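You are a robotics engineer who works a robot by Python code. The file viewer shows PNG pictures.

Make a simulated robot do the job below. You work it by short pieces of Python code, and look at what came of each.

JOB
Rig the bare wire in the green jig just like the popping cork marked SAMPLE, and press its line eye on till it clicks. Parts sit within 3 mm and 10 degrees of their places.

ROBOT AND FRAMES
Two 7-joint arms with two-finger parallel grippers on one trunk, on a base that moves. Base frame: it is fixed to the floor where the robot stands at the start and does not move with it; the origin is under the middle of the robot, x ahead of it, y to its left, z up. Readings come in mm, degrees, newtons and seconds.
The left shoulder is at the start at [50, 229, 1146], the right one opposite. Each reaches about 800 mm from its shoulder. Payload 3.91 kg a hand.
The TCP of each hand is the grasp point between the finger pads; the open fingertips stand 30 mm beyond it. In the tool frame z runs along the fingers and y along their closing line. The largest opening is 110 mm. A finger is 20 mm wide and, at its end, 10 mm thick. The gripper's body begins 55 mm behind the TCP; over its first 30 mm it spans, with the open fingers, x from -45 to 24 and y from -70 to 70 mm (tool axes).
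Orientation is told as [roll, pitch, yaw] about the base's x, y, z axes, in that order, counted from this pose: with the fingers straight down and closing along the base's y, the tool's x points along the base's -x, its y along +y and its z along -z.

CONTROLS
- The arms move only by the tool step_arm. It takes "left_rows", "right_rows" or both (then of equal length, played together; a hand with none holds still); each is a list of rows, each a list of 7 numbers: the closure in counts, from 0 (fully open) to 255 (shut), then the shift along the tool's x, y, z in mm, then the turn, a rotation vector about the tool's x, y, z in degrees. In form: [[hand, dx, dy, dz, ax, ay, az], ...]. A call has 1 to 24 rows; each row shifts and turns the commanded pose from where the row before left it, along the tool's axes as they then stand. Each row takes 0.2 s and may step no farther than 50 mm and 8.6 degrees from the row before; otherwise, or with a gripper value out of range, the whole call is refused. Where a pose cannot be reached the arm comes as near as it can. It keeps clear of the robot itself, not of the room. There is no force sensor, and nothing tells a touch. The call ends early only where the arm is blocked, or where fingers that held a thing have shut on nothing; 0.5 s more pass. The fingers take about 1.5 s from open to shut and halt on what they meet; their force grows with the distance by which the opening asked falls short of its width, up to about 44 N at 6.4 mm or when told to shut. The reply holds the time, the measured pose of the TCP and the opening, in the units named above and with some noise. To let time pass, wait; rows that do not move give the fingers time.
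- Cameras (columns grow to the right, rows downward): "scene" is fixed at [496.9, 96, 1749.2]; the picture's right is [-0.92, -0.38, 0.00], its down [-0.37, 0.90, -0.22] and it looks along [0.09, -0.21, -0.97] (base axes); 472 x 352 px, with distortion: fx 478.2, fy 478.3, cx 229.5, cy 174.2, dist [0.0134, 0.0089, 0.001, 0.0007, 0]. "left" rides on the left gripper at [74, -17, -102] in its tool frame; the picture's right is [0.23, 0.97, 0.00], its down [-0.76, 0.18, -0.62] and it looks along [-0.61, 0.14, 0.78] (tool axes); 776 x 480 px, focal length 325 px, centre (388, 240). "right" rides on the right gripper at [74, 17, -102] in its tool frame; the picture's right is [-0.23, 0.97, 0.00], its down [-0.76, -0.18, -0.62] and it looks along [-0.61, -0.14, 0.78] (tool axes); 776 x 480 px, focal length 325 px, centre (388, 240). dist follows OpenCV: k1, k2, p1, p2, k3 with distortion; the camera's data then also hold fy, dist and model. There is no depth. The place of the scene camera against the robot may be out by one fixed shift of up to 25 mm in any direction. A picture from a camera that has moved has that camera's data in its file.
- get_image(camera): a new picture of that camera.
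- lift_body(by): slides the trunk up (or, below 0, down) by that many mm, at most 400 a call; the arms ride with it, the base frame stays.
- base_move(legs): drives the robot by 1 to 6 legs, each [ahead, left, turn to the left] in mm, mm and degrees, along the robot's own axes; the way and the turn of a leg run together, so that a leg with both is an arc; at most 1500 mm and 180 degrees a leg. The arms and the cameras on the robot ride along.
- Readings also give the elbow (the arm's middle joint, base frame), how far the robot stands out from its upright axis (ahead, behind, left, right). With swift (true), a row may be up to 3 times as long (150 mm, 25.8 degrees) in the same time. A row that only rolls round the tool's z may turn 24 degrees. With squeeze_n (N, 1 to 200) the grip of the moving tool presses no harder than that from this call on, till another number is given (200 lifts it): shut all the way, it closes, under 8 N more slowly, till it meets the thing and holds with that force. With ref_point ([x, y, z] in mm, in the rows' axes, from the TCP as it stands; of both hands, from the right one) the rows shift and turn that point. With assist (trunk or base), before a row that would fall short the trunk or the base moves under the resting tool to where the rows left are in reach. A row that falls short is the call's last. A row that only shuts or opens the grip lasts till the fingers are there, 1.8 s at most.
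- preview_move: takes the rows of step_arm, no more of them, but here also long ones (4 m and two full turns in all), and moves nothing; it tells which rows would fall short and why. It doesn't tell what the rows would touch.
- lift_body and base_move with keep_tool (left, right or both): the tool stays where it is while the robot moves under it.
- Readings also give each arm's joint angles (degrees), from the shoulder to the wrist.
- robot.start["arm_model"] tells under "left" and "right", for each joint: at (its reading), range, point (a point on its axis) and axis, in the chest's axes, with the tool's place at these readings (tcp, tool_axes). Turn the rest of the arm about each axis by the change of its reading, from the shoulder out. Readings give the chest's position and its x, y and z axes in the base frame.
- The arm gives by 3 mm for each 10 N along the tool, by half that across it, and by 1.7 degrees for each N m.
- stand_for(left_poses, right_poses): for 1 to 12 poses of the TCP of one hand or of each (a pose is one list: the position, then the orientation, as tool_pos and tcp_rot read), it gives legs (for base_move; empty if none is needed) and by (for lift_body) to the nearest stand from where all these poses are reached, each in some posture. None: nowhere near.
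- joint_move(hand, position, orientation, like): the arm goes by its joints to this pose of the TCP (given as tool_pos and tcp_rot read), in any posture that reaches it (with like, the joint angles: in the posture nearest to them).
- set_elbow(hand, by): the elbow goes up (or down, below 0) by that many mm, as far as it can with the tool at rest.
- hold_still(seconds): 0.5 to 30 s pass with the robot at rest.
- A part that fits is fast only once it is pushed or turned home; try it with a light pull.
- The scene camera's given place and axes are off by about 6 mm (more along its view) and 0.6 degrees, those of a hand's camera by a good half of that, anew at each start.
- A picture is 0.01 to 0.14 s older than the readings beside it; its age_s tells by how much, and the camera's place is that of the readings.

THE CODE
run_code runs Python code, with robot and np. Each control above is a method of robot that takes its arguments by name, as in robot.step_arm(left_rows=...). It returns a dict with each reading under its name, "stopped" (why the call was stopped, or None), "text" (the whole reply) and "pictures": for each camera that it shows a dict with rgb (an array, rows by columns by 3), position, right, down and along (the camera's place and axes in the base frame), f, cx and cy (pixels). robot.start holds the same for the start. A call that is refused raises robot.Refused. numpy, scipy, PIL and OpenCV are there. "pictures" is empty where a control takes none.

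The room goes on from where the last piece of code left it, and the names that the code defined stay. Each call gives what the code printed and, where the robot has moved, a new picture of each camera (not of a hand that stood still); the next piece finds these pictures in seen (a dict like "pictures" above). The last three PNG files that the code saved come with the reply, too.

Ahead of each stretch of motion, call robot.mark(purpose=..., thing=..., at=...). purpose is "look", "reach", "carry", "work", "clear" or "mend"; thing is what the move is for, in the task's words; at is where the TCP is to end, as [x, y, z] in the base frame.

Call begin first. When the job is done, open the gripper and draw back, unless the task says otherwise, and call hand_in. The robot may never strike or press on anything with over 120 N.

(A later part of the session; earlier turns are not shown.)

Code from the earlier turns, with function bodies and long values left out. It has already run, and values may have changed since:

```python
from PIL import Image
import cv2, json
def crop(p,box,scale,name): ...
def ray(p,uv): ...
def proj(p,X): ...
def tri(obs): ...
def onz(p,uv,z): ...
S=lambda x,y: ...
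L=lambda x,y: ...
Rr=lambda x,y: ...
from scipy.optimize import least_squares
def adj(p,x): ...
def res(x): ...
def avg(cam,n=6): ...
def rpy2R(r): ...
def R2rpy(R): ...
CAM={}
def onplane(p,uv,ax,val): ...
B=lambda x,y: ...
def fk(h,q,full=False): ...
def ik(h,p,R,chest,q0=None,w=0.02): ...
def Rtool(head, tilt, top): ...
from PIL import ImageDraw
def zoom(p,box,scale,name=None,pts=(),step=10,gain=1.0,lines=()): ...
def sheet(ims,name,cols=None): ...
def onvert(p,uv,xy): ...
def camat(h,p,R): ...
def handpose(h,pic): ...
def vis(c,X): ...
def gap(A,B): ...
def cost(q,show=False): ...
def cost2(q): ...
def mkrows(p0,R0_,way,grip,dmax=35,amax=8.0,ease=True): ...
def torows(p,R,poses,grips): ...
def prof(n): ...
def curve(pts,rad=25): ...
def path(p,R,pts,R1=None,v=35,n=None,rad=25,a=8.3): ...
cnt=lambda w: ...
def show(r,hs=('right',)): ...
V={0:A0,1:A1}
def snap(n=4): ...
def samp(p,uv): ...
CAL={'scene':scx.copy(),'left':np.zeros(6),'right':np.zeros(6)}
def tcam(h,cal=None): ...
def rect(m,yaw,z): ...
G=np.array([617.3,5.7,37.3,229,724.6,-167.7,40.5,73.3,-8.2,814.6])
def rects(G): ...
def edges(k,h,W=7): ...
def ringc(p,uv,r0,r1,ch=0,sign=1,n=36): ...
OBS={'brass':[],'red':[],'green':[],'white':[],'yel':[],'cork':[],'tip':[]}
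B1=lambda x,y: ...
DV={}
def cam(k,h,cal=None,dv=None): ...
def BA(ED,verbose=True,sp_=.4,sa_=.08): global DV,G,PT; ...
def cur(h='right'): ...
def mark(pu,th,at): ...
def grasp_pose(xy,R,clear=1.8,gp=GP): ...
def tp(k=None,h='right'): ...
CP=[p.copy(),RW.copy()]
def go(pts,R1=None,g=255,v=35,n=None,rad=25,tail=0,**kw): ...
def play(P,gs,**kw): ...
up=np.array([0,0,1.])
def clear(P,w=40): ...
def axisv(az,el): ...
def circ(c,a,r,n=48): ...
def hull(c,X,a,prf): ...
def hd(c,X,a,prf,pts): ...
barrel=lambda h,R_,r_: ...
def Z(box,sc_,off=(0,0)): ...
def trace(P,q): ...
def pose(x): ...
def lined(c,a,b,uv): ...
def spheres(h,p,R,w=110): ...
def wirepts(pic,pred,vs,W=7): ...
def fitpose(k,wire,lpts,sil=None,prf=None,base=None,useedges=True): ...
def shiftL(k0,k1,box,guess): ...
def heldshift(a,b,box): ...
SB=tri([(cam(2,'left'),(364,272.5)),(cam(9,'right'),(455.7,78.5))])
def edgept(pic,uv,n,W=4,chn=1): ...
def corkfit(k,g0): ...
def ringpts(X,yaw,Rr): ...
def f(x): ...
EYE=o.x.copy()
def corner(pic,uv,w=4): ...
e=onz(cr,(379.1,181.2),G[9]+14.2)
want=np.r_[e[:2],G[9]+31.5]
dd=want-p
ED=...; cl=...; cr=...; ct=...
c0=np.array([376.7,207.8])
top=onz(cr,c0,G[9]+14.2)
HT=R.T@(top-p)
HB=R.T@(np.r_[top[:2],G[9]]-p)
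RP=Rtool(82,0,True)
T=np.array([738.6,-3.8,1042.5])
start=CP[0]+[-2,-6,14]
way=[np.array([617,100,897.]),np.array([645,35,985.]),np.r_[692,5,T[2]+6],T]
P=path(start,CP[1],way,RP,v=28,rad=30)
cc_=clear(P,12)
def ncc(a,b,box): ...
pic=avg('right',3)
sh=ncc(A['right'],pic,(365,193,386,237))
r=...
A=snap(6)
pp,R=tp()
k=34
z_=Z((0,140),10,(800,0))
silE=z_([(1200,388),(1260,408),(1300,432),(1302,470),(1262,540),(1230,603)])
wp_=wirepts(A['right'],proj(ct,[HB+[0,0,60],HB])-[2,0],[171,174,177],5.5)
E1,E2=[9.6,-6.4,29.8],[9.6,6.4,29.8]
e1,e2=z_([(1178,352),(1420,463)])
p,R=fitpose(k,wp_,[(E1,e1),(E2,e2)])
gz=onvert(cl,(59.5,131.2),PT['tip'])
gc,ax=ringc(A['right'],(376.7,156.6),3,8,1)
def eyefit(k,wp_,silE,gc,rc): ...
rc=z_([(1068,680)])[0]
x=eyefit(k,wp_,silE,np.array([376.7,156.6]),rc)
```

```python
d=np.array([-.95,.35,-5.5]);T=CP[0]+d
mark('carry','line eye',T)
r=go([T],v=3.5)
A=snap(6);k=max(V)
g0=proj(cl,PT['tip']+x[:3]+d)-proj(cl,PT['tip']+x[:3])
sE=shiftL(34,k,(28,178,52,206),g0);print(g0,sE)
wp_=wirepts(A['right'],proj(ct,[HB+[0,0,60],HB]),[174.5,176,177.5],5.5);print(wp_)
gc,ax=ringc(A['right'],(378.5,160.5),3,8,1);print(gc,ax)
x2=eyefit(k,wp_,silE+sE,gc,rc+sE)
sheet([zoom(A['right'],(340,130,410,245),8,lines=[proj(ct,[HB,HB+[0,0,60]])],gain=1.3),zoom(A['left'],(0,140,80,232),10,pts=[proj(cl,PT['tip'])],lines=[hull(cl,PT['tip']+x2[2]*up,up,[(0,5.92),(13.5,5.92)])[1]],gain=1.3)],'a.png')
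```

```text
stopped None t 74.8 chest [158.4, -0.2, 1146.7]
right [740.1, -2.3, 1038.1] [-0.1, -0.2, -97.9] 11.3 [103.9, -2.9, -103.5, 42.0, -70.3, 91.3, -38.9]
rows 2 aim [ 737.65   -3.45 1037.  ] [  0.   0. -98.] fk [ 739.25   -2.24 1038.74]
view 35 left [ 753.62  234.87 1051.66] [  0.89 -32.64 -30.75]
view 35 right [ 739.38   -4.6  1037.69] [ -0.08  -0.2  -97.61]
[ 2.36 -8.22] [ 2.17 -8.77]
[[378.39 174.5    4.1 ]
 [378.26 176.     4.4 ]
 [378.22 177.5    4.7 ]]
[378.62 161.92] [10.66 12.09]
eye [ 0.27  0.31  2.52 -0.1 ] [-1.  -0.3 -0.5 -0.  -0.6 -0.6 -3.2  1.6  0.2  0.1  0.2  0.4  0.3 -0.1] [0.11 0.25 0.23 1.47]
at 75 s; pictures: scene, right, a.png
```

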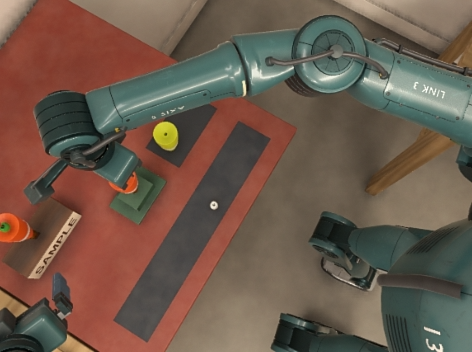

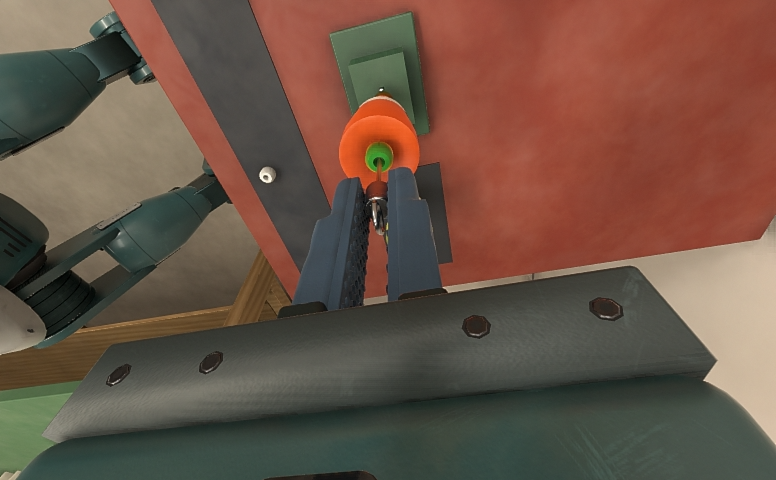

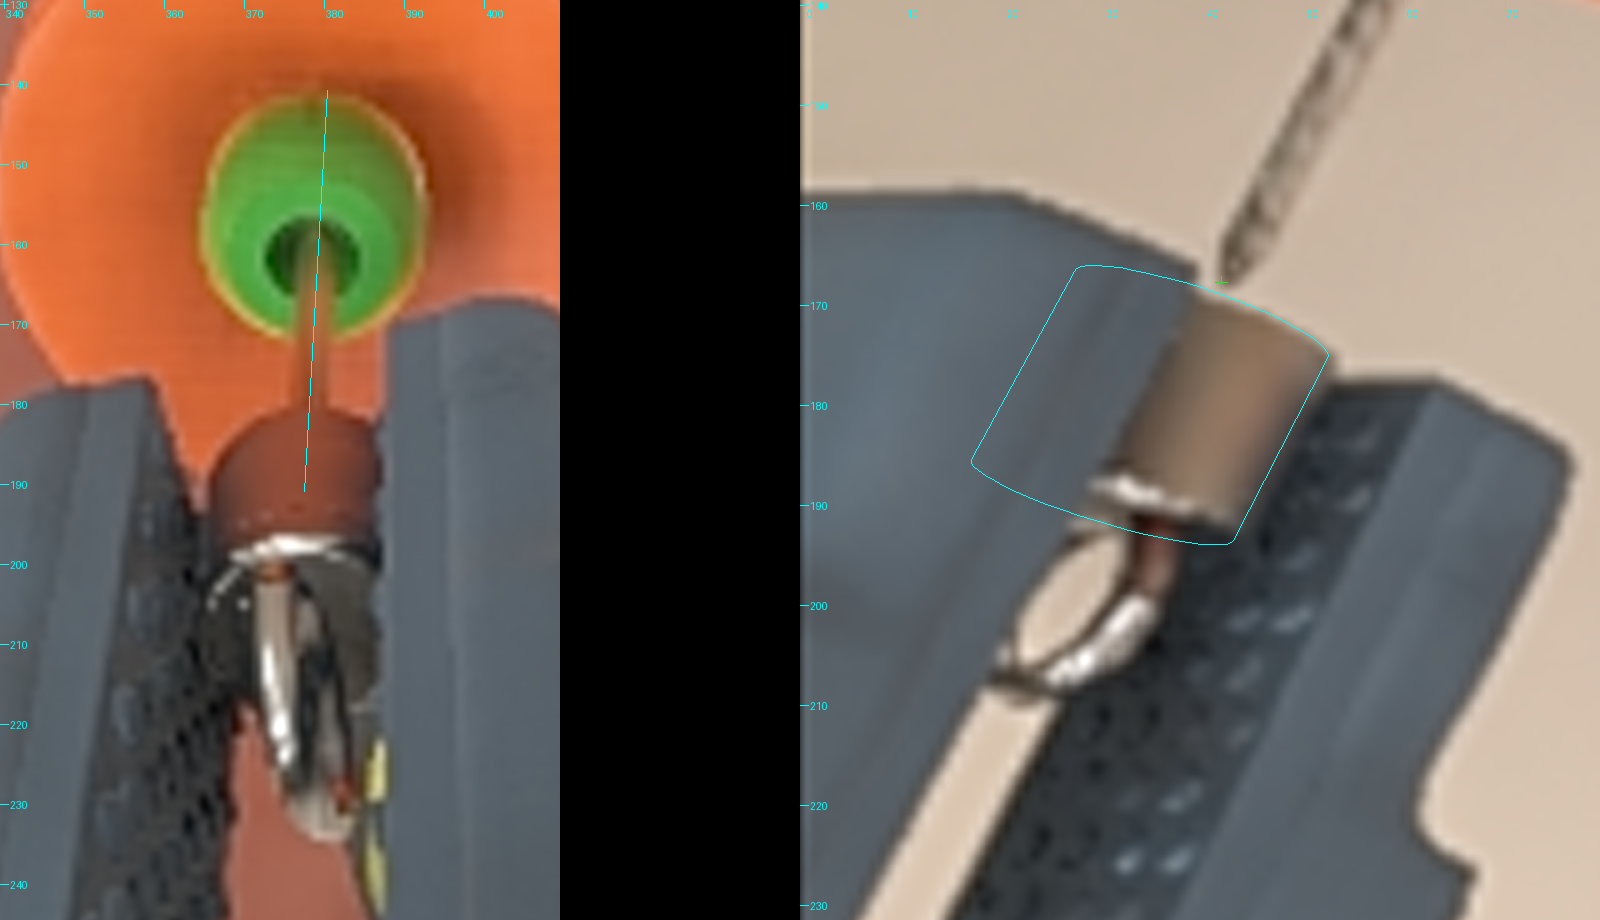

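```python
kE=35;zE=PT['tip'][2]+x2[2];cmdE=CP[0][2]
def eyez(k,guess):
    g0=proj(cl,np.r_[PT['tip'][:2],zE+guess+7])-proj(cl,np.r_[PT['tip'][:2],zE+7]);out=[]
    for box,X in(((31,170,53,196),np.r_[PT['tip'][:2]+[0,4],zE+7]),((55,172,80,200),np.r_[PT['tip'][:2]+[12,8],zE+6])):
        best=None
        for m in np.arange(-6,6.1,1):
            gg=proj(cl,X+(guess+m)*up)-proj(cl,X);x0,y0,x1,y1=box;gx,gy=np.meshgrid(np.arange(x0,x1),np.arange(y0,y1));uv=np.stack([gx,gy],-1).astype(float)
            e_=np.abs(samp(V[k]['left'],uv+gg)-V[kE]['left']['rgbf'][y0:y1,x0:x1]).mean()
            if best is None or e_<best[0]: best=(e_,gg)
        s_=shiftL(kE,k,box,best[1]);out.append(onvert(cl,proj(cl,X)+s_,X)-X)
    print('eye moved',out[0],'finger moved',out[1],'commanded',round(CP[0][2]-cmdE,2),'depth',round(PT['tip'][2]-zE-out[0][2],2),'in grip',ncc(V[kE]['right'],V[k]['right'],(365,193,386,237)))
    return out
mark('work','line eye',CP[0]-13.6*up)
r=go([CP[0]+[-.1,0,-8.5]],v=3.5)
A=snap(6);k=max(V);eyez(k,-8.5)
sheet([zoom(A['right'],(340,130,410,245),7,gain=1.3),zoom(A['left'],(10,105,90,215),7,gain=1.3),zoom(A['left'],(300,205,355,290),9,gain=1.1)],'a.png')
```

```text
stopped None t 75.9 chest [158.4, -0.1, 1146.7]
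right [738.4, -1.3, 1030.4] [-0.2, -0.2, -97.9] 11.3 [103.2, -2.6, -103.8, 42.8, -70.6, 90.5, -38.5]
rows 4 aim [ 737.55   -3.45 1028.5 ] [  0.   0. -98.] fk [ 738.82   -2.4  1030.1 ]
view 36 left [ 753.63  234.98 1051.67] [  0.89 -32.65 -30.73]
view 36 right [ 739.26   -3.13 1029.97] [ -0.19  -0.17 -97.8 ]
eye moved [-0.28 -0.1  -8.73] finger moved [-0.37 -0.14 -8.67] commanded -8.5 depth 6.21 in grip (np.int64(0), np.int64(0), np.float32(0.9952067))
at 76 s; pictures: scene, right, a.png
```

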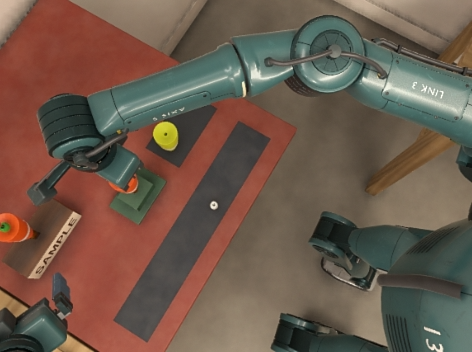

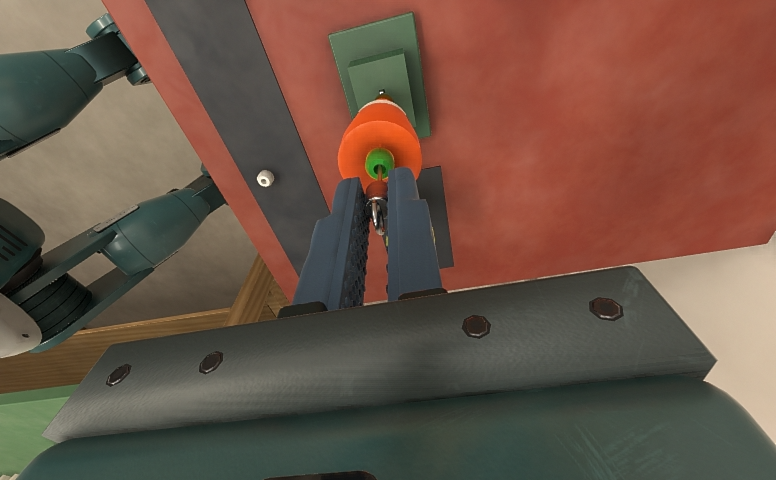

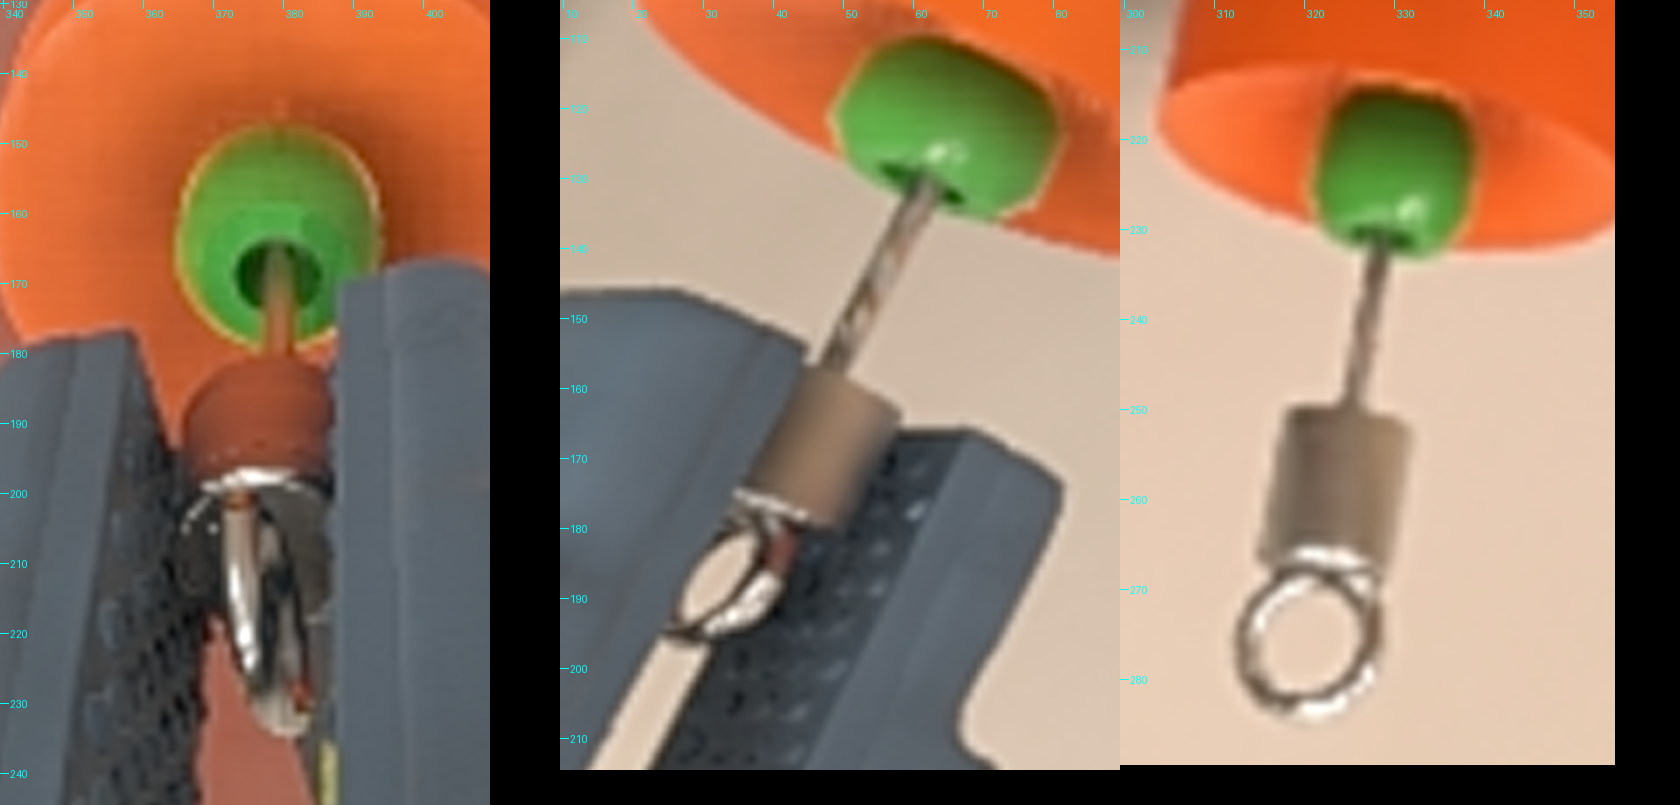

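```python
dv_=cl['position'][:2]-SB[0][:2];dv_/=np.linalg.norm(dv_)
sgz=onvert(cl,(328.6,231),SB[0][:2])[2];sez=onvert(cl,(325.3,249.4),SB[0][:2]+5.9*dv_)[2]
dw=cl['position'][:2]-PT['tip'][:2];dw/=np.linalg.norm(dw)
mgz=onvert(cl,(61,130.7),PT['tip'])[2];mez=onvert(cl,(48,157.6),PT['tip'][:2]+5.9*dw)[2]
print('sample gap',sez-sgz,'mine',mez-mgz,mgz,mez)
mark('work','line eye',CP[0]-5*up)
P=[(CP[0]-z*up,CP[1]) for z in(0,2.5,5,7.5,9.5,10.5)]
r=play(P,[255]*len(P),squeeze_n=35)
A=snap(6);k=max(V);eyez(k,-13.5)
sheet([zoom(A['right'],(340,130,410,245),7,gain=1.3),zoom(A['left'],(10,105,90,215),7,gain=1.3)],'a.png')
```

```text
sample gap 17.6979048170914 mine 23.010483012600503 976.5613458031764 999.5718288157769
stopped None t 77.2 chest [157.1, -1.2, 1148.1]
right [737.5, -3.3, 1027.6] [0.2, 0.2, -97.8] 11.2 [102.9, -1.9, -103.8, 44.1, -70.9, 89.4, -37.7]
rows 6 aim [ 737.55   -3.45 1018.  ] [  0.   0. -98.] fk [ 737.73   -3.72 1027.1 ]
view 37 left [ 753.53  234.72 1050.89] [  0.92 -32.7  -30.68]
view 37 right [ 738.82   -2.99 1025.73] [  0.27   0.16 -97.98]
eye moved [ -0.2   -0.07 -13.86] finger moved [ -0.5   -0.2  -13.62] commanded -19.0 depth 11.34 in grip (np.int64(0), np.int64(0), np.float32(0.9783131))
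at 77 s; pictures: scene, right, a.png
```

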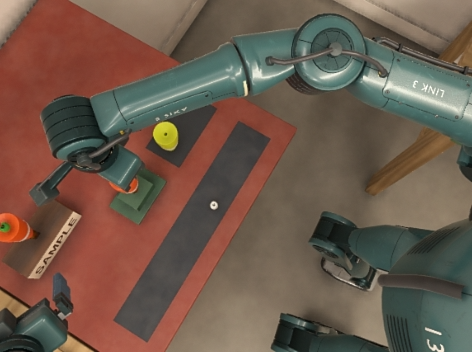

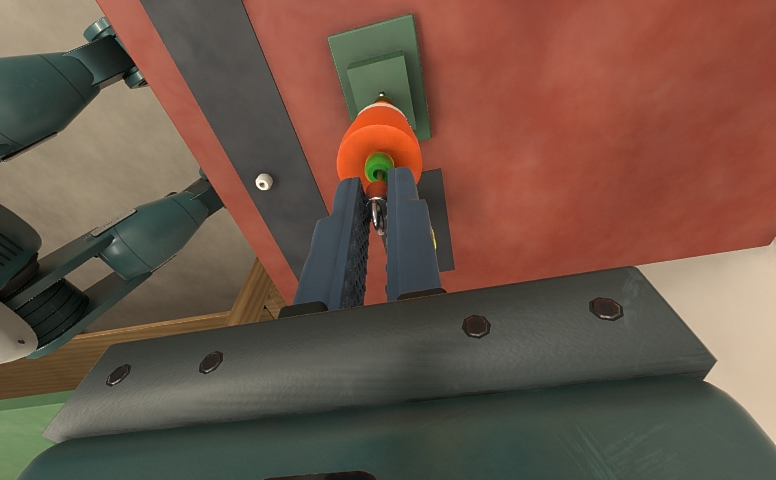

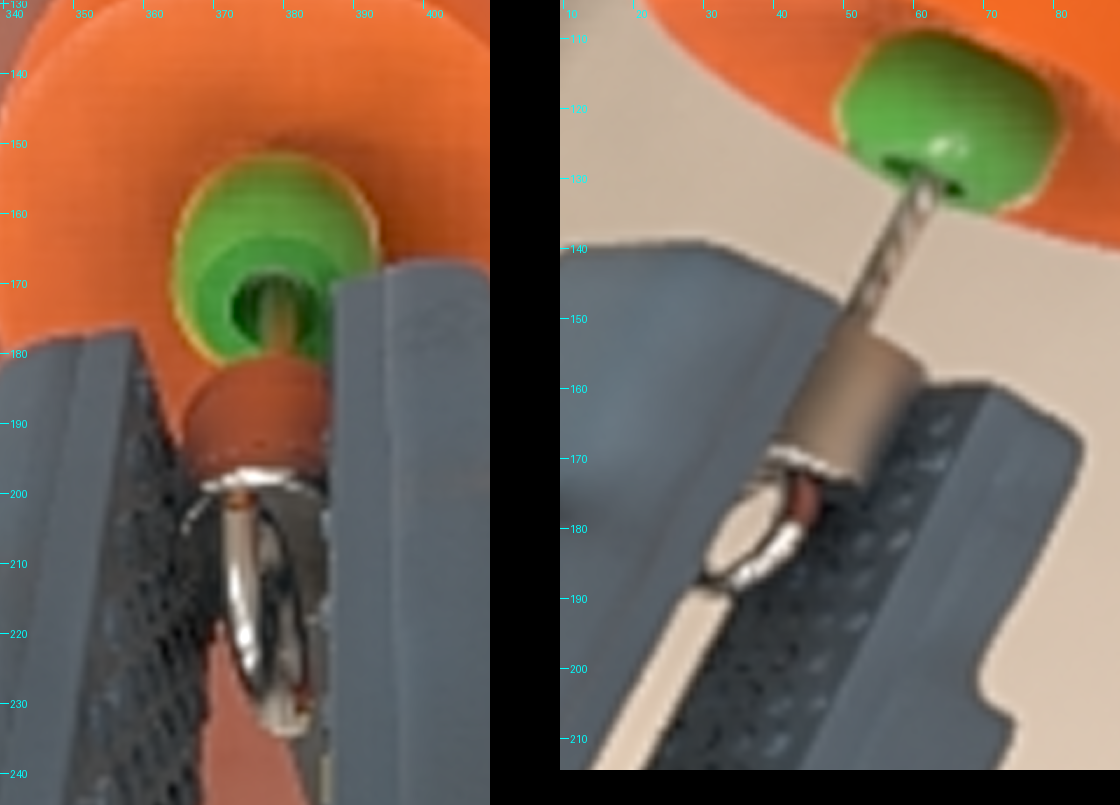

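```python
def gapnow(k):
    sg=shiftL(36,k,(16,20,135,112),(.1,-.5));sb=shiftL(36,k,(45,108,85,137),sg)
    se=min((( np.abs(samp(V[k]['left'],np.stack(np.meshgrid(np.arange(45,58),np.arange(158,180)),-1)+g).astype(float)-V[36]['left']['rgbf'][158:180,45:58]).mean(),tuple(g)) for g in [np.array([.5*t,-t]) for t in np.arange(-8,14,.5)]))[1]
    se=shiftL(36,k,(42,160,58,182),np.array(se)+.05)
    z=onvert(cl,np.array((48,157.6))+se-sg,PT['tip'][:2]+5.9*dw)[2]
    print('view',k,'cork',sg,'bead',sb,'eye',se,'eye bottom',round(z,2),'gap',round(z-mgz,2),'depth',round(PT['tip'][2]-z,2),'cmd',CP[0][2])
gapnow(37)
mark('work','line eye',CP[0]+4*up)
r=play([(CP[0]-z*up,CP[1]) for z in(2.5,4.5)],[255]*2)
A=snap(6);k=max(V);gapnow(k);print(ncc(V[kE]['right'],V[k]['right'],(365,193,386,237)))
sheet([zoom(A['right'],(340,130,410,245),7,gain=1.3),zoom(A['left'],(10,105,90,215),7,gain=1.3)],'a.png')
```

```text
view 37 cork [ 0.69 -0.54] bead [ 0.37 -0.95] eye [ 3.64 -6.54] eye bottom 995.05 gap 18.49 depth 10.57 cmd 1018.0
stopped None t 77.9 chest [157.0, -1.1, 1148.0]
right [739.8, -2.4, 1025.0] [0.3, 0.2, -97.9] 11.3 [102.6, -2.1, -103.9, 43.6, -71.0, 89.2, -37.9]
rows 2 aim [ 737.55   -3.45 1013.5 ] [  0.   0. -98.] fk [ 739.03   -3.62 1024.55]
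view 38 left [ 753.33  234.84 1050.78] [  0.91 -32.7  -30.66]
view 38 right [ 738.89   -3.32 1023.41] [  0.12   0.2  -97.89]
view 38 cork [1.44 0.29] bead [1.85 0.08] eye [ 6.08 -5.45] eye bottom 994.8 gap 18.24 depth 10.82 cmd 1013.5
(np.int64(0), np.int64(3), np.float32(0.9231959))
at 78 s; pictures: scene, a.png
```

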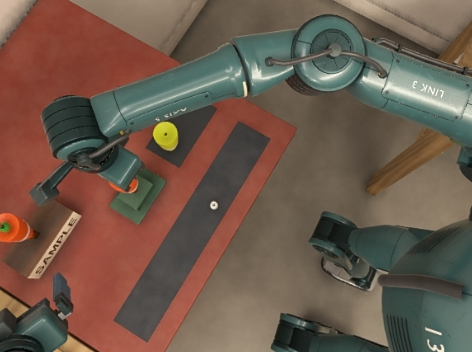

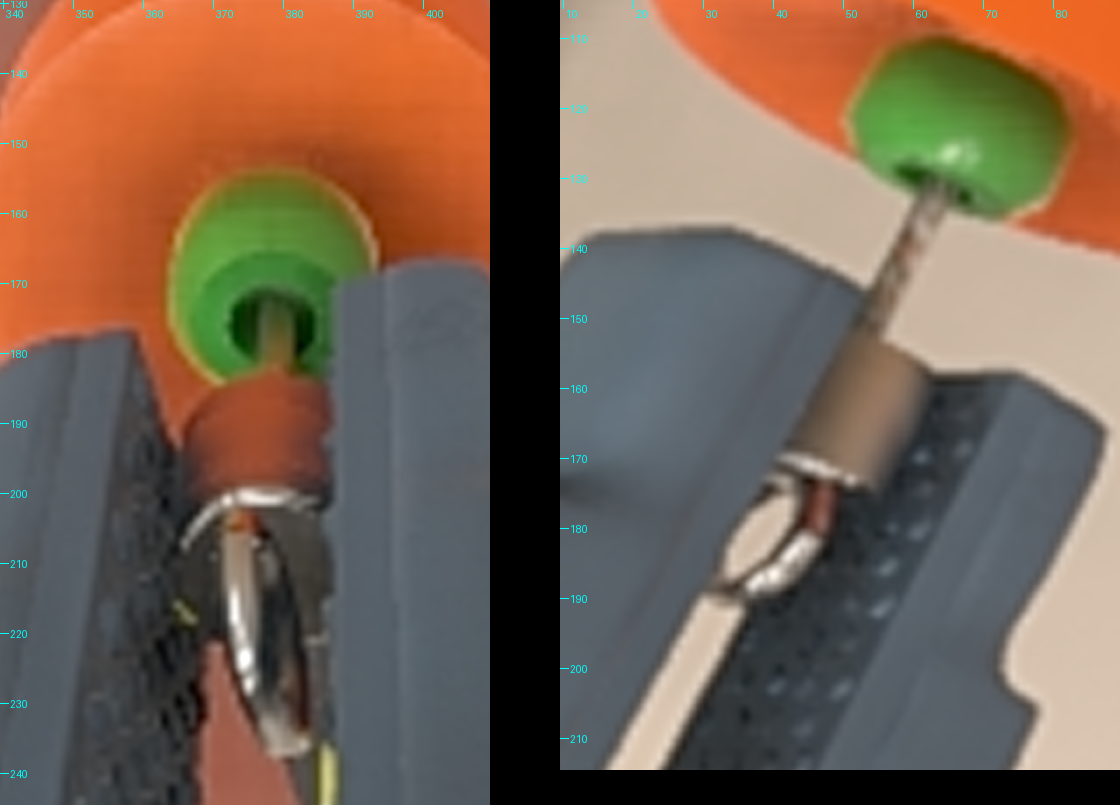

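```python
mark('work','line eye',np.r_[PT['tip'][:2],1025])
r=play([(CP[0]+z*up,CP[1]) for z in(4,8,10.6)],[255]*3)
A=snap(6);k=max(V);gapnow(k);print(ncc(V[kE]['right'],V[k]['right'],(365,193,386,237)), 'sample shift',shiftL(36,k,(270,20,430,290),(.1,.1)))
sheet([zoom(A['right'],(340,130,410,245),7,gain=1.3),zoom(A['left'],(10,105,90,215),7,gain=1.3)],'a.png')
```

```text
stopped None t 79.0 chest [158.0, -0.5, 1147.7]
right [737.8, -2.0, 1026.7] [0.0, 0.1, -97.8] 11.2 [102.9, -2.1, -103.7, 43.6, -70.9, 89.8, -38.0]
rows 3 aim [ 737.55   -3.45 1024.1 ] [  0.   0. -98.] fk [ 738.82   -3.34 1027.73]
view 39 left [ 754.58  234.17 1050.6 ] [  0.89 -32.71 -30.73]
view 39 right [ 740.1    -4.15 1026.65] [ -0.02   0.12 -97.81]
view 39 cork [-1.6   1.67] bead [-1.94  1.86] eye [ 1.4  -3.46] eye bottom 995.6 gap 19.04 depth 10.02 cmd 1024.1
(np.int64(0), np.int64(4), np.float32(0.88865256)) sample shift [-0.01 -0.22]
at 79 s; pictures: scene, a.png
```

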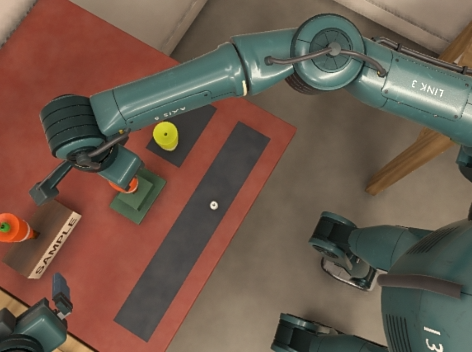

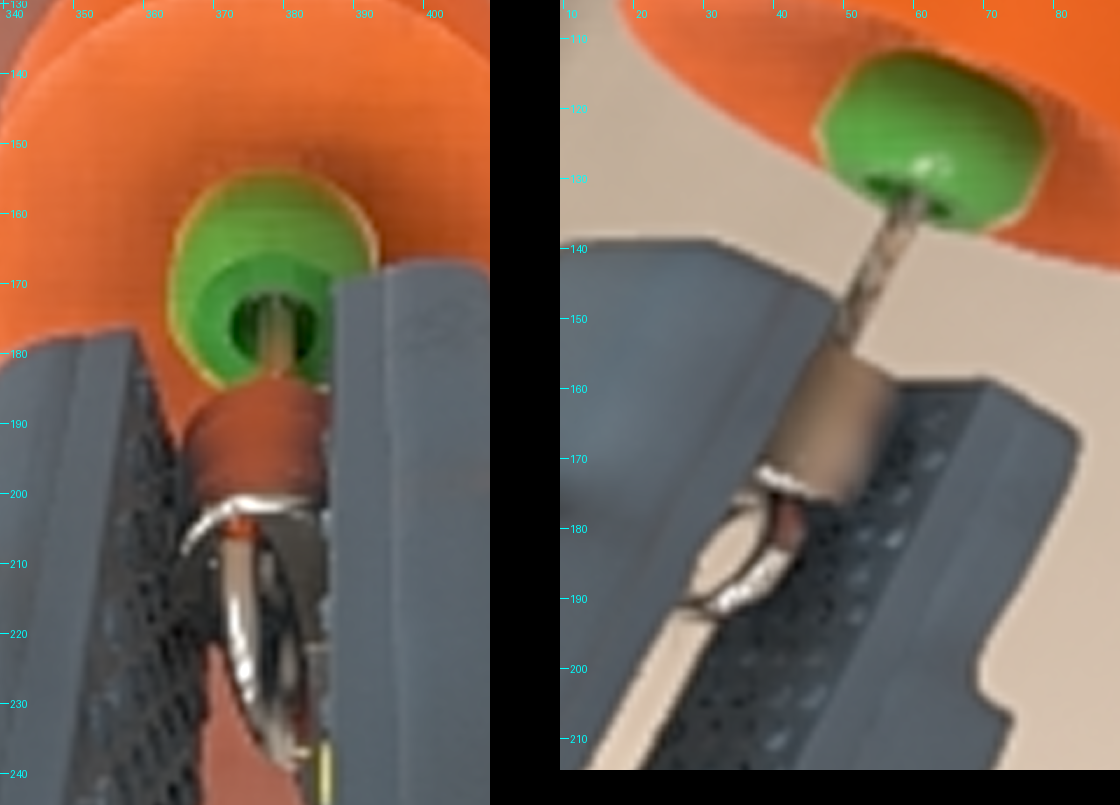

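```python
def shiftC(h,k0,k1,box,guess=(.1,.1)):
    a=V[k0][h]['rgbf'];b=V[k1][h]
    x0,y0,x1,y1=box;uv=np.stack(np.meshgrid(np.arange(x0,x1),np.arange(y0,y1)),-1).astype(float);t=a[y0:y1,x0:x1]
    best=min((np.abs(samp(b,uv+(dx+guess[0],dy+guess[1]))-t).mean(),dx+guess[0],dy+guess[1]) for dx in range(-4,5) for dy in range(-4,5))
    o=least_squares(lambda d:(samp(b,uv+d[:2]-20)*d[2]-t).ravel()/8,np.r_[np.array(best[1:])+20,1],loss='soft_l1',diff_step=2e-3);return o.x[:2]-20
for k in(37,38,39):
    print(k,'LEFT',{n:np.round(shiftC('left',36,k,b),2).tolist() for n,b in dict(yellow=(6,10,54,82),jig=(142,5,225,35),brass=(105,5,140,30),cork=(18,92,115,140),bead=(46,108,84,137),sample=(270,20,430,290)).items()})
    print('   SCENE',{n:np.round(shiftC('scene',36,k,b),2).tolist() for n,b in dict(jig=(108,198,160,228),jig2=(145,168,170,200),white=(203,195,224,215)).items()})
    print('   RIGHT',{n:np.round(shiftC('right',36,k,b),2).tolist() for n,b in dict(jig=(320,8,435,75),white=(248,165,280,198),collar=(372,86,392,98)).items()})
sheet([zoom(V[j]['left'],(0,0,230,200),3.3,step=20) for j in(36,38,39)]+[zoom(V[39]['right'],(290,0,470,200),3.3,step=20)],'a.png',2)
```

```text
37 LEFT {'yellow': [1.14, -0.1], 'jig': [0.81, 0.0], 'brass': [0.83, -0.22], 'cork': [0.36, -0.94], 'bead': [0.36, -0.95], 'sample': [0.45, -0.16]}
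   SCENE {'jig': [-0.0, -0.01], 'jig2': [0.01, -0.0], 'white': [0.0, -0.0]}
   RIGHT {'jig': [-0.4, 1.89], 'white': [-1.46, 3.51], 'collar': [-0.11, 2.52]}
38 LEFT {'yellow': [1.35, 0.33], 'jig': [0.85, 0.33], 'brass': [1.15, 0.35], 'cork': [1.83, 0.04], 'bead': [1.85, 0.08], 'sample': [0.53, 0.07]}
   SCENE {'jig': [-0.0, -0.0], 'jig2': [0.01, 0.01], 'white': [0.0, -0.01]}
   RIGHT {'jig': [-1.4, 3.4], 'white': [-2.89, 5.7], 'collar': [-1.47, 4.31]}
39 LEFT {'yellow': [0.05, -0.29], 'jig': [0.03, -0.26], 'brass': [-1.48, 1.31], 'cork': [-1.93, 1.74], 'bead': [-1.94, 1.86], 'sample': [-0.01, -0.22]}
   SCENE {'jig': [-0.01, -0.0], 'jig2': [-0.01, 0.0], 'white': [-0.0, -0.0]}
   RIGHT {'jig': [-0.62, 1.29], 'white': [-2.2, 3.37], 'collar': [-0.85, 3.14]}
at 79 s; pictures: a.png
```

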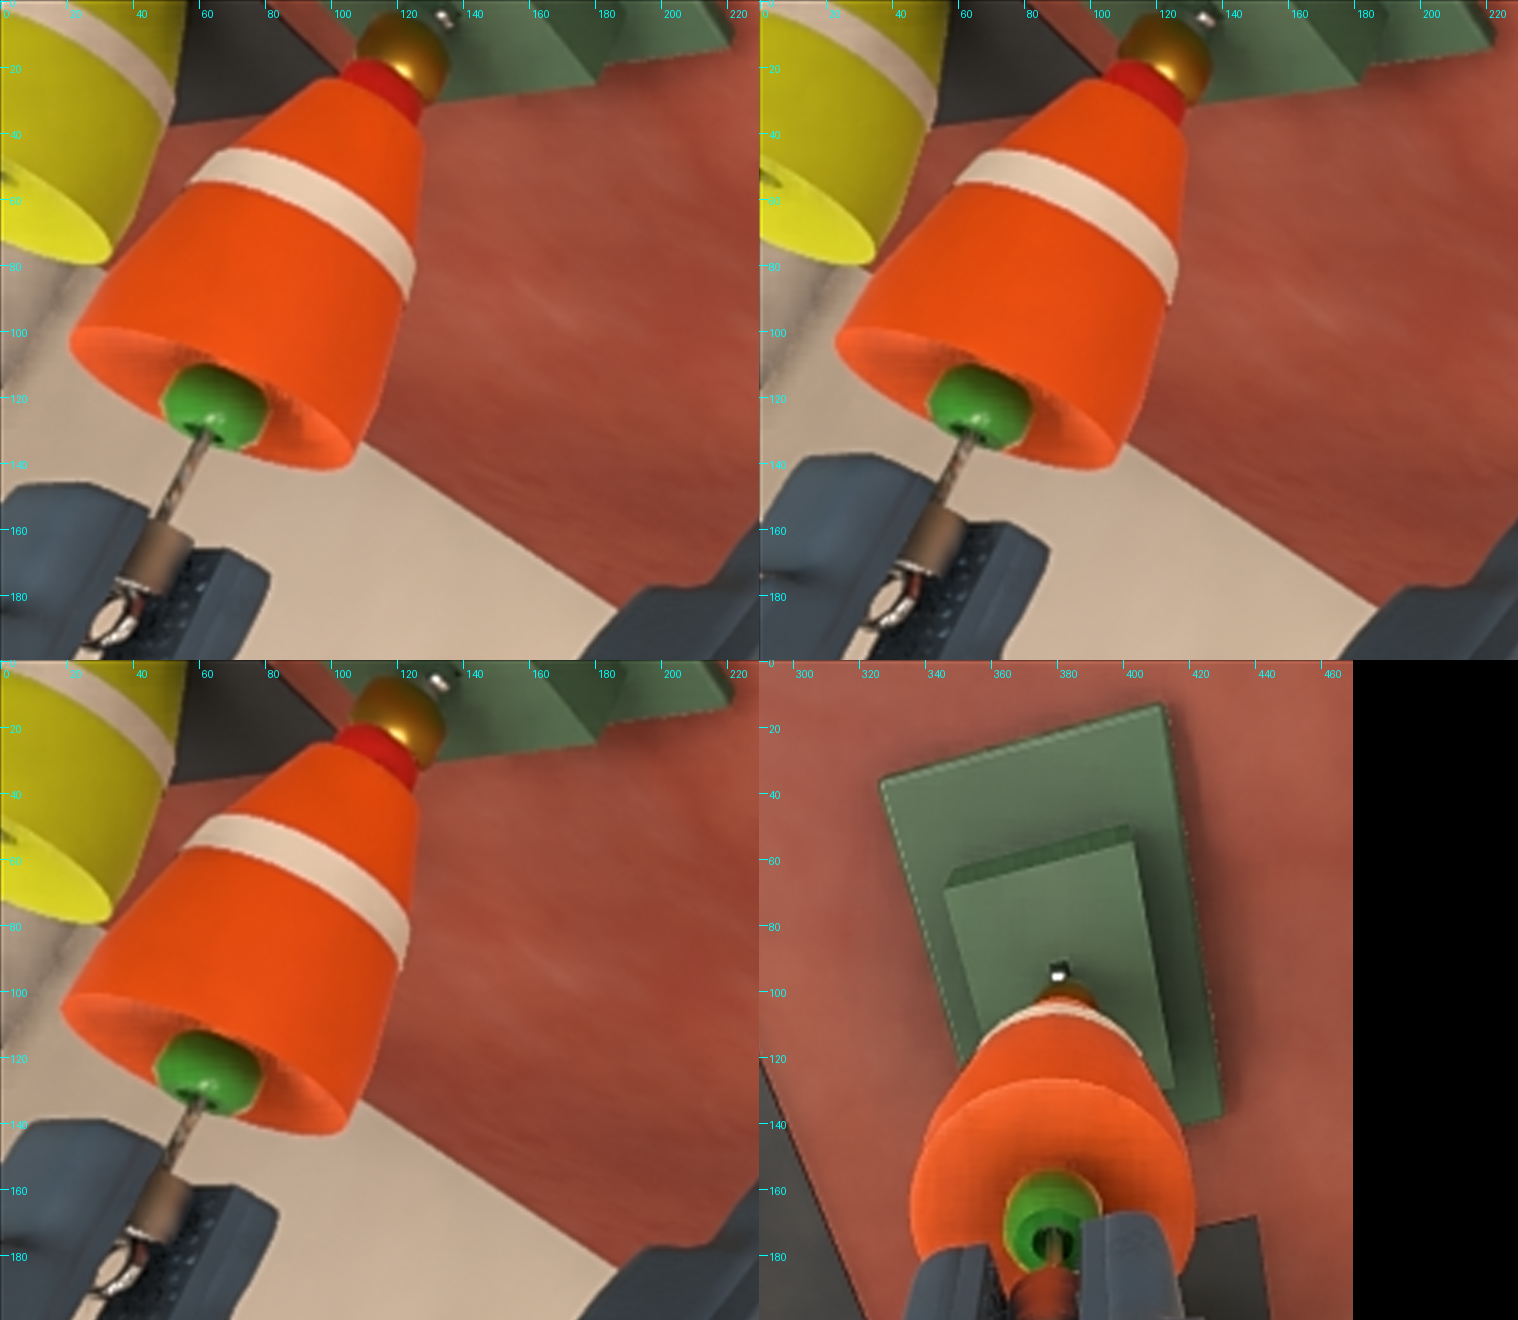

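```python
def unwrap(c,pic,xy,z0,z1,half=26,res=8):
    d=c['position'][:2]-xy;d/=np.linalg.norm(d);l=np.array([-d[1],d[0]])
    a,z=np.meshgrid(np.arange(-half,half,1/res),np.arange(z1,z0,-1/res))
    X=np.stack([xy[0]+a*l[0],xy[1]+a*l[1],z],-1);uv=proj(c,X.reshape(-1,3)).reshape(*a.shape,2).astype(np.float32)
    im=Image.fromarray(np.clip(cv2.remap(pic['rgbf'].astype(np.float32),uv[...,0],uv[...,1],cv2.INTER_CUBIC),0,255).astype(np.uint8));dr=ImageDraw.Draw(im)
    for zz in range(int(np.ceil(z0/5)*5),int(z1),5):
        Y=(z1-zz)*res;dr.line([0,Y,14,Y],fill='cyan');dr.text((16,Y-5),str(zz),fill='cyan')
    return im
ob=[(cam(2,'left'),(364,272.5)),(cam(32,'left'),(325.3,249.4)),(cam(9,'right'),(455.7,78.5))]
print(tri(ob),tri([(cam(2,'left'),(367,250.3)),(cam(32,'left'),(328.6,231)),(cam(9,'right'),(457.9,99)),(cam(0,'scene'),(2.6,225.9))]))
c9=camat('right',np.array([734.12,-27.91,1022.2])+[.2,-.1,-.1],V[9]['right']['hp'][1]);cc9=adj(CAM['right'],CAL['right']);R9=V[9]['right']['hp'][1]
c9['position']=np.array([734.2,-28,1022.1])+R9@cc9['position']
for n in('right','down','along'): c9[n]=R9@cc9[n]
SX=tri(ob[:2]+[(c9,(455.7,78.5))]);print(SX);sxy=SX[0][:2]
sheet([unwrap(cam(2,'left'),V[2]['left'],sxy,878,1058,res=7),unwrap(cl,V[36]['left'],sxy,878,1058,res=7),unwrap(cl,V[39]['left'],PT['tip'][:2],852,1032,res=7),unwrap(cl,V[32]['left'],PT['tip'][:2],850,1030,res=7)],'a.png')
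```

```text
(array([ 859.76,  142.33, 1021.81]), [0.7275823215109509, 0.7413527749803925, 1.0837934577742638]) (array([ 860.09,  141.6 , 1005.21]), [0.5908994990677429, 0.8070032828759482, 1.0017125063039123, 1.0421975738860496])
(array([ 860.76,  141.64, 1020.84]), [0.4352178351341085, 0.39150222717290994, 0.23682081346873712])
at 79 s; pictures: a.png
```

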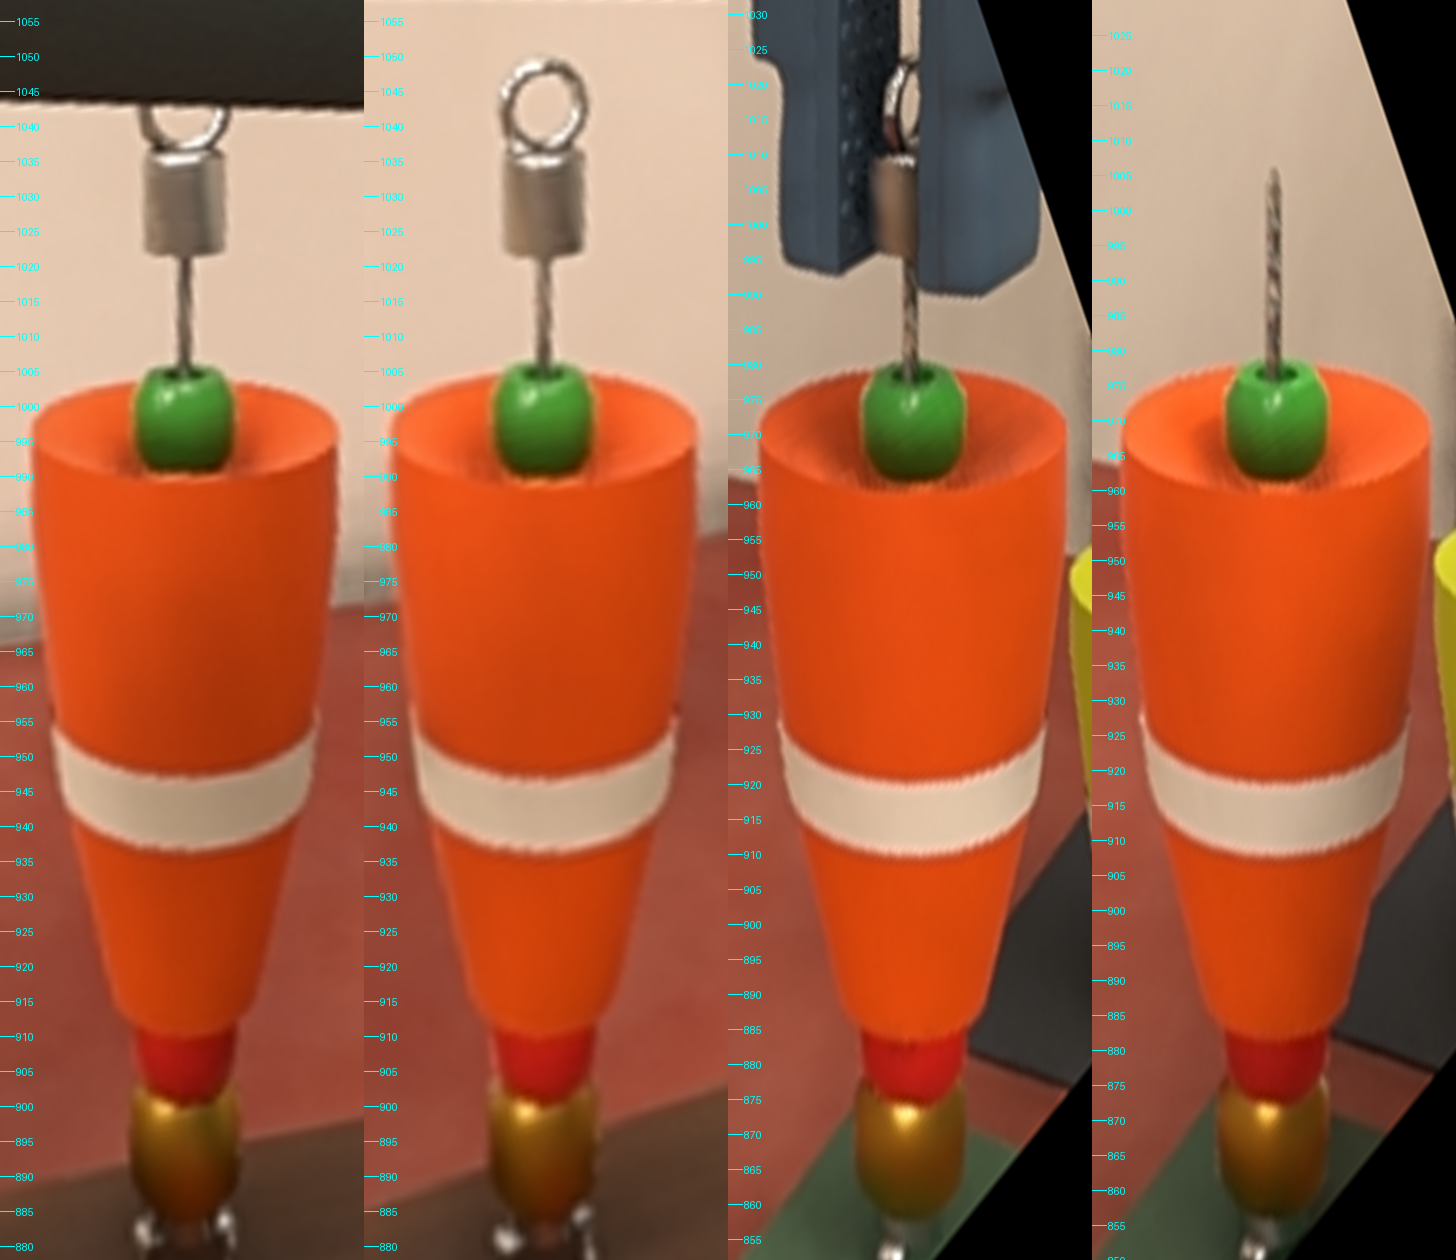

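```python
mark('work','line eye',np.r_[PT['tip'][:2],1024])
r=play([(CP[0]-2.6*up,CP[1])],[255])
T=CP[0]+[-75,-85,75]
mark('clear','line eye',T)
r=play([(CP[0],CP[1])],[cnt(36)])
P=path(CP[0],CP[1],[CP[0]+58*up,T],v=26,rad=14)
r=play(P,[cnt(70)]*len(P))
A=snap(6);k=max(V)
print('LEFT',{n:np.round(shiftC('left',36,k,b),2).tolist() for n,b in dict(yellow=(6,10,54,82),jig=(142,5,225,35),brass=(105,5,140,30),cork=(18,92,115,140),bead=(46,108,84,137),sample=(270,20,430,290)).items()})
print('SCENE',{n:np.round(shiftC('scene',0,k,b),2).tolist() for n,b in dict(jig=(108,200,160,228),white=(203,195,224,215),sample=(6,195,85,280)).items()})
sheet([unwrap(cl,A['left'],sxy,878,1058,res=7),unwrap(cl,A['left'],PT['tip'][:2],850.3,1030.3,res=7)],'a.png')
Image.fromarray(A['left']['rgb'][::-1,::-1]).resize((1552,960),Image.BICUBIC).save('b.png')
```

```text
stopped None t 79.4 chest [158.0, -0.5, 1147.7]
right [739.8, -2.8, 1024.4] [0.0, 0.0, -97.8] 11.2 [102.7, -2.2, -103.8, 43.6, -71.0, 89.7, -38.1]
rows 1 aim [ 737.55   -3.45 1021.5 ] [  0.   0. -98.] fk [ 738.58   -2.9  1025.44]
stopped None t 80.2 chest [157.9, -0.5, 1147.7]
right [739.8, -2.9, 1024.5] [0.0, 0.0, -97.8] 35.8 [102.7, -2.2, -103.8, 43.5, -71.0, 89.7, -38.1]
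rows 1 aim [ 737.55   -3.45 1021.5 ] [  0.   0. -98.] fk [ 738.87   -3.21 1025.61]
stopped None t 82.2 chest [157.9, -0.5, 1147.2]
right [663.6, -88.4, 1100.3] [0.1, 0.1, -97.8] 70.1 [115.3, 21.5, -102.2, 78.8, -66.6, 92.2, -26.9]
rows 8 aim [ 662.55  -88.45 1096.5 ] [  0.   0. -98.] fk [ 662.97  -89.19 1099.7 ]
view 40 left [ 754.37  234.16 1050.4 ] [  0.88 -32.71 -30.72]
view 40 right [ 663.6   -89.88 1097.27] [  0.15   0.07 -97.81]
LEFT {'yellow': [0.34, -0.2], 'jig': [0.32, -0.17], 'brass': [-0.01, -0.16], 'cork': [-0.01, -0.28], 'bead': [0.01, -0.25], 'sample': [0.23, -0.06]}
SCENE {'jig': [0.06, -0.0], 'white': [-0.12, -0.07], 'sample': [0.02, -0.0]}
at 82 s; pictures: scene, right, a.png, b.png
```

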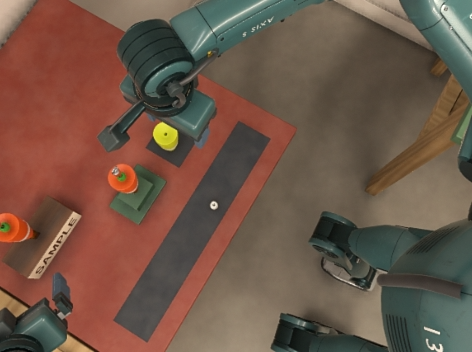

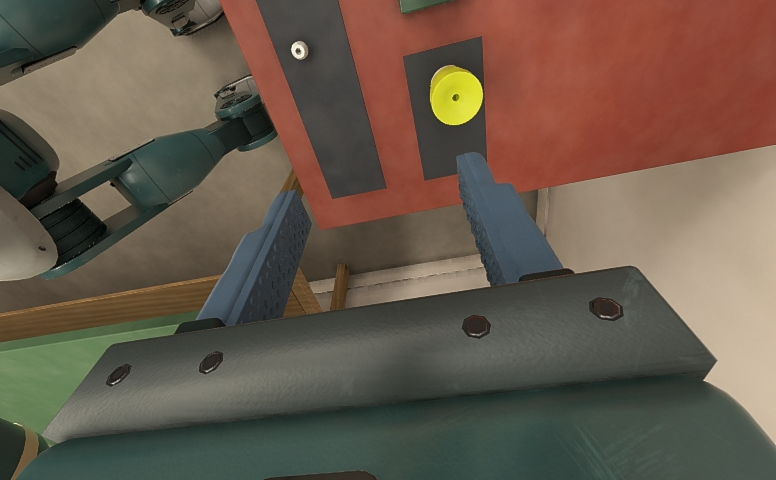

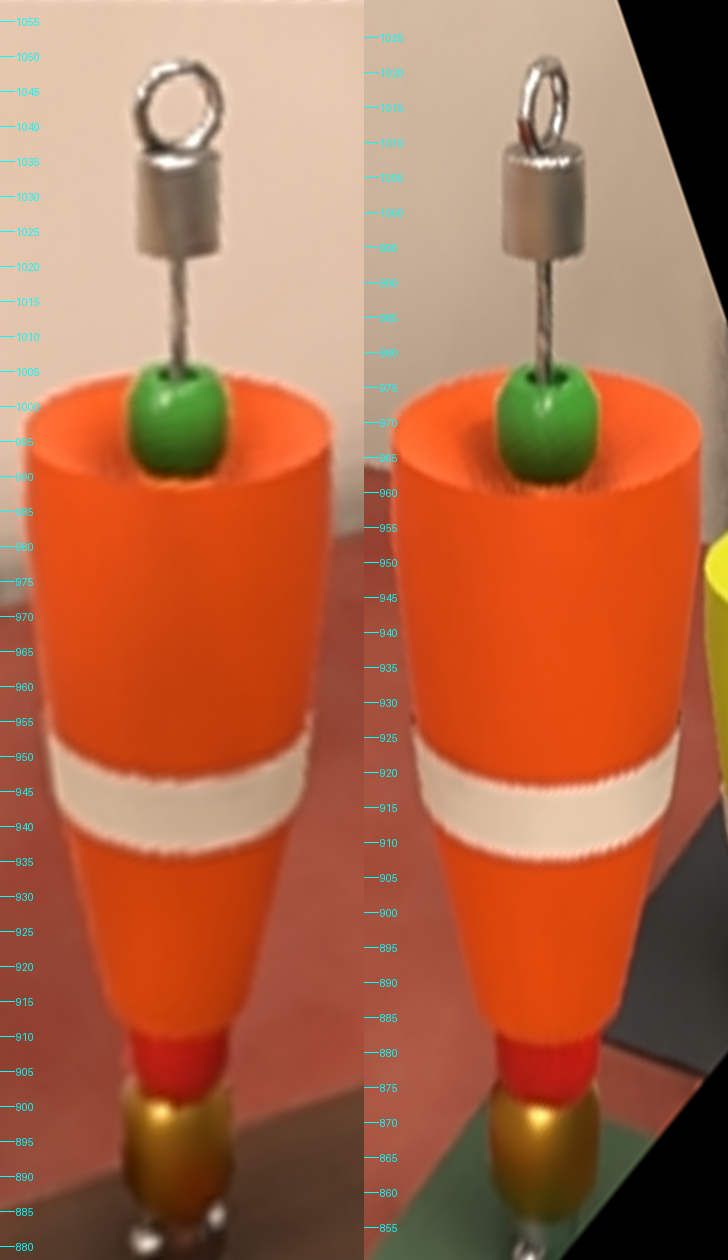

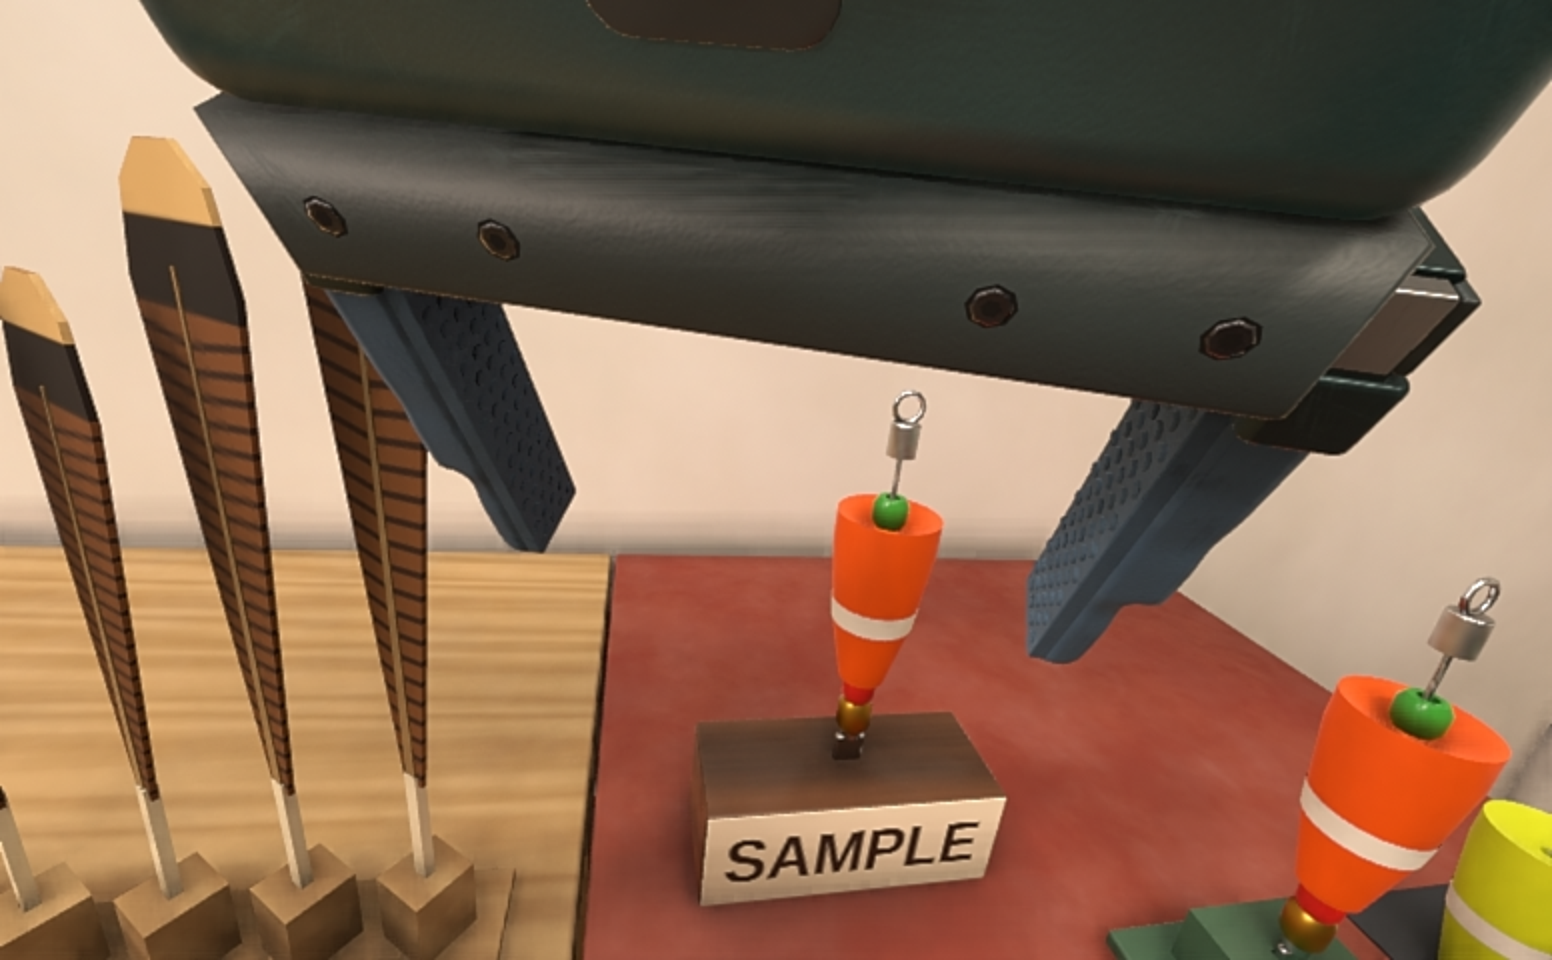

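Request:
hand_in()

```text
Handed in.
```

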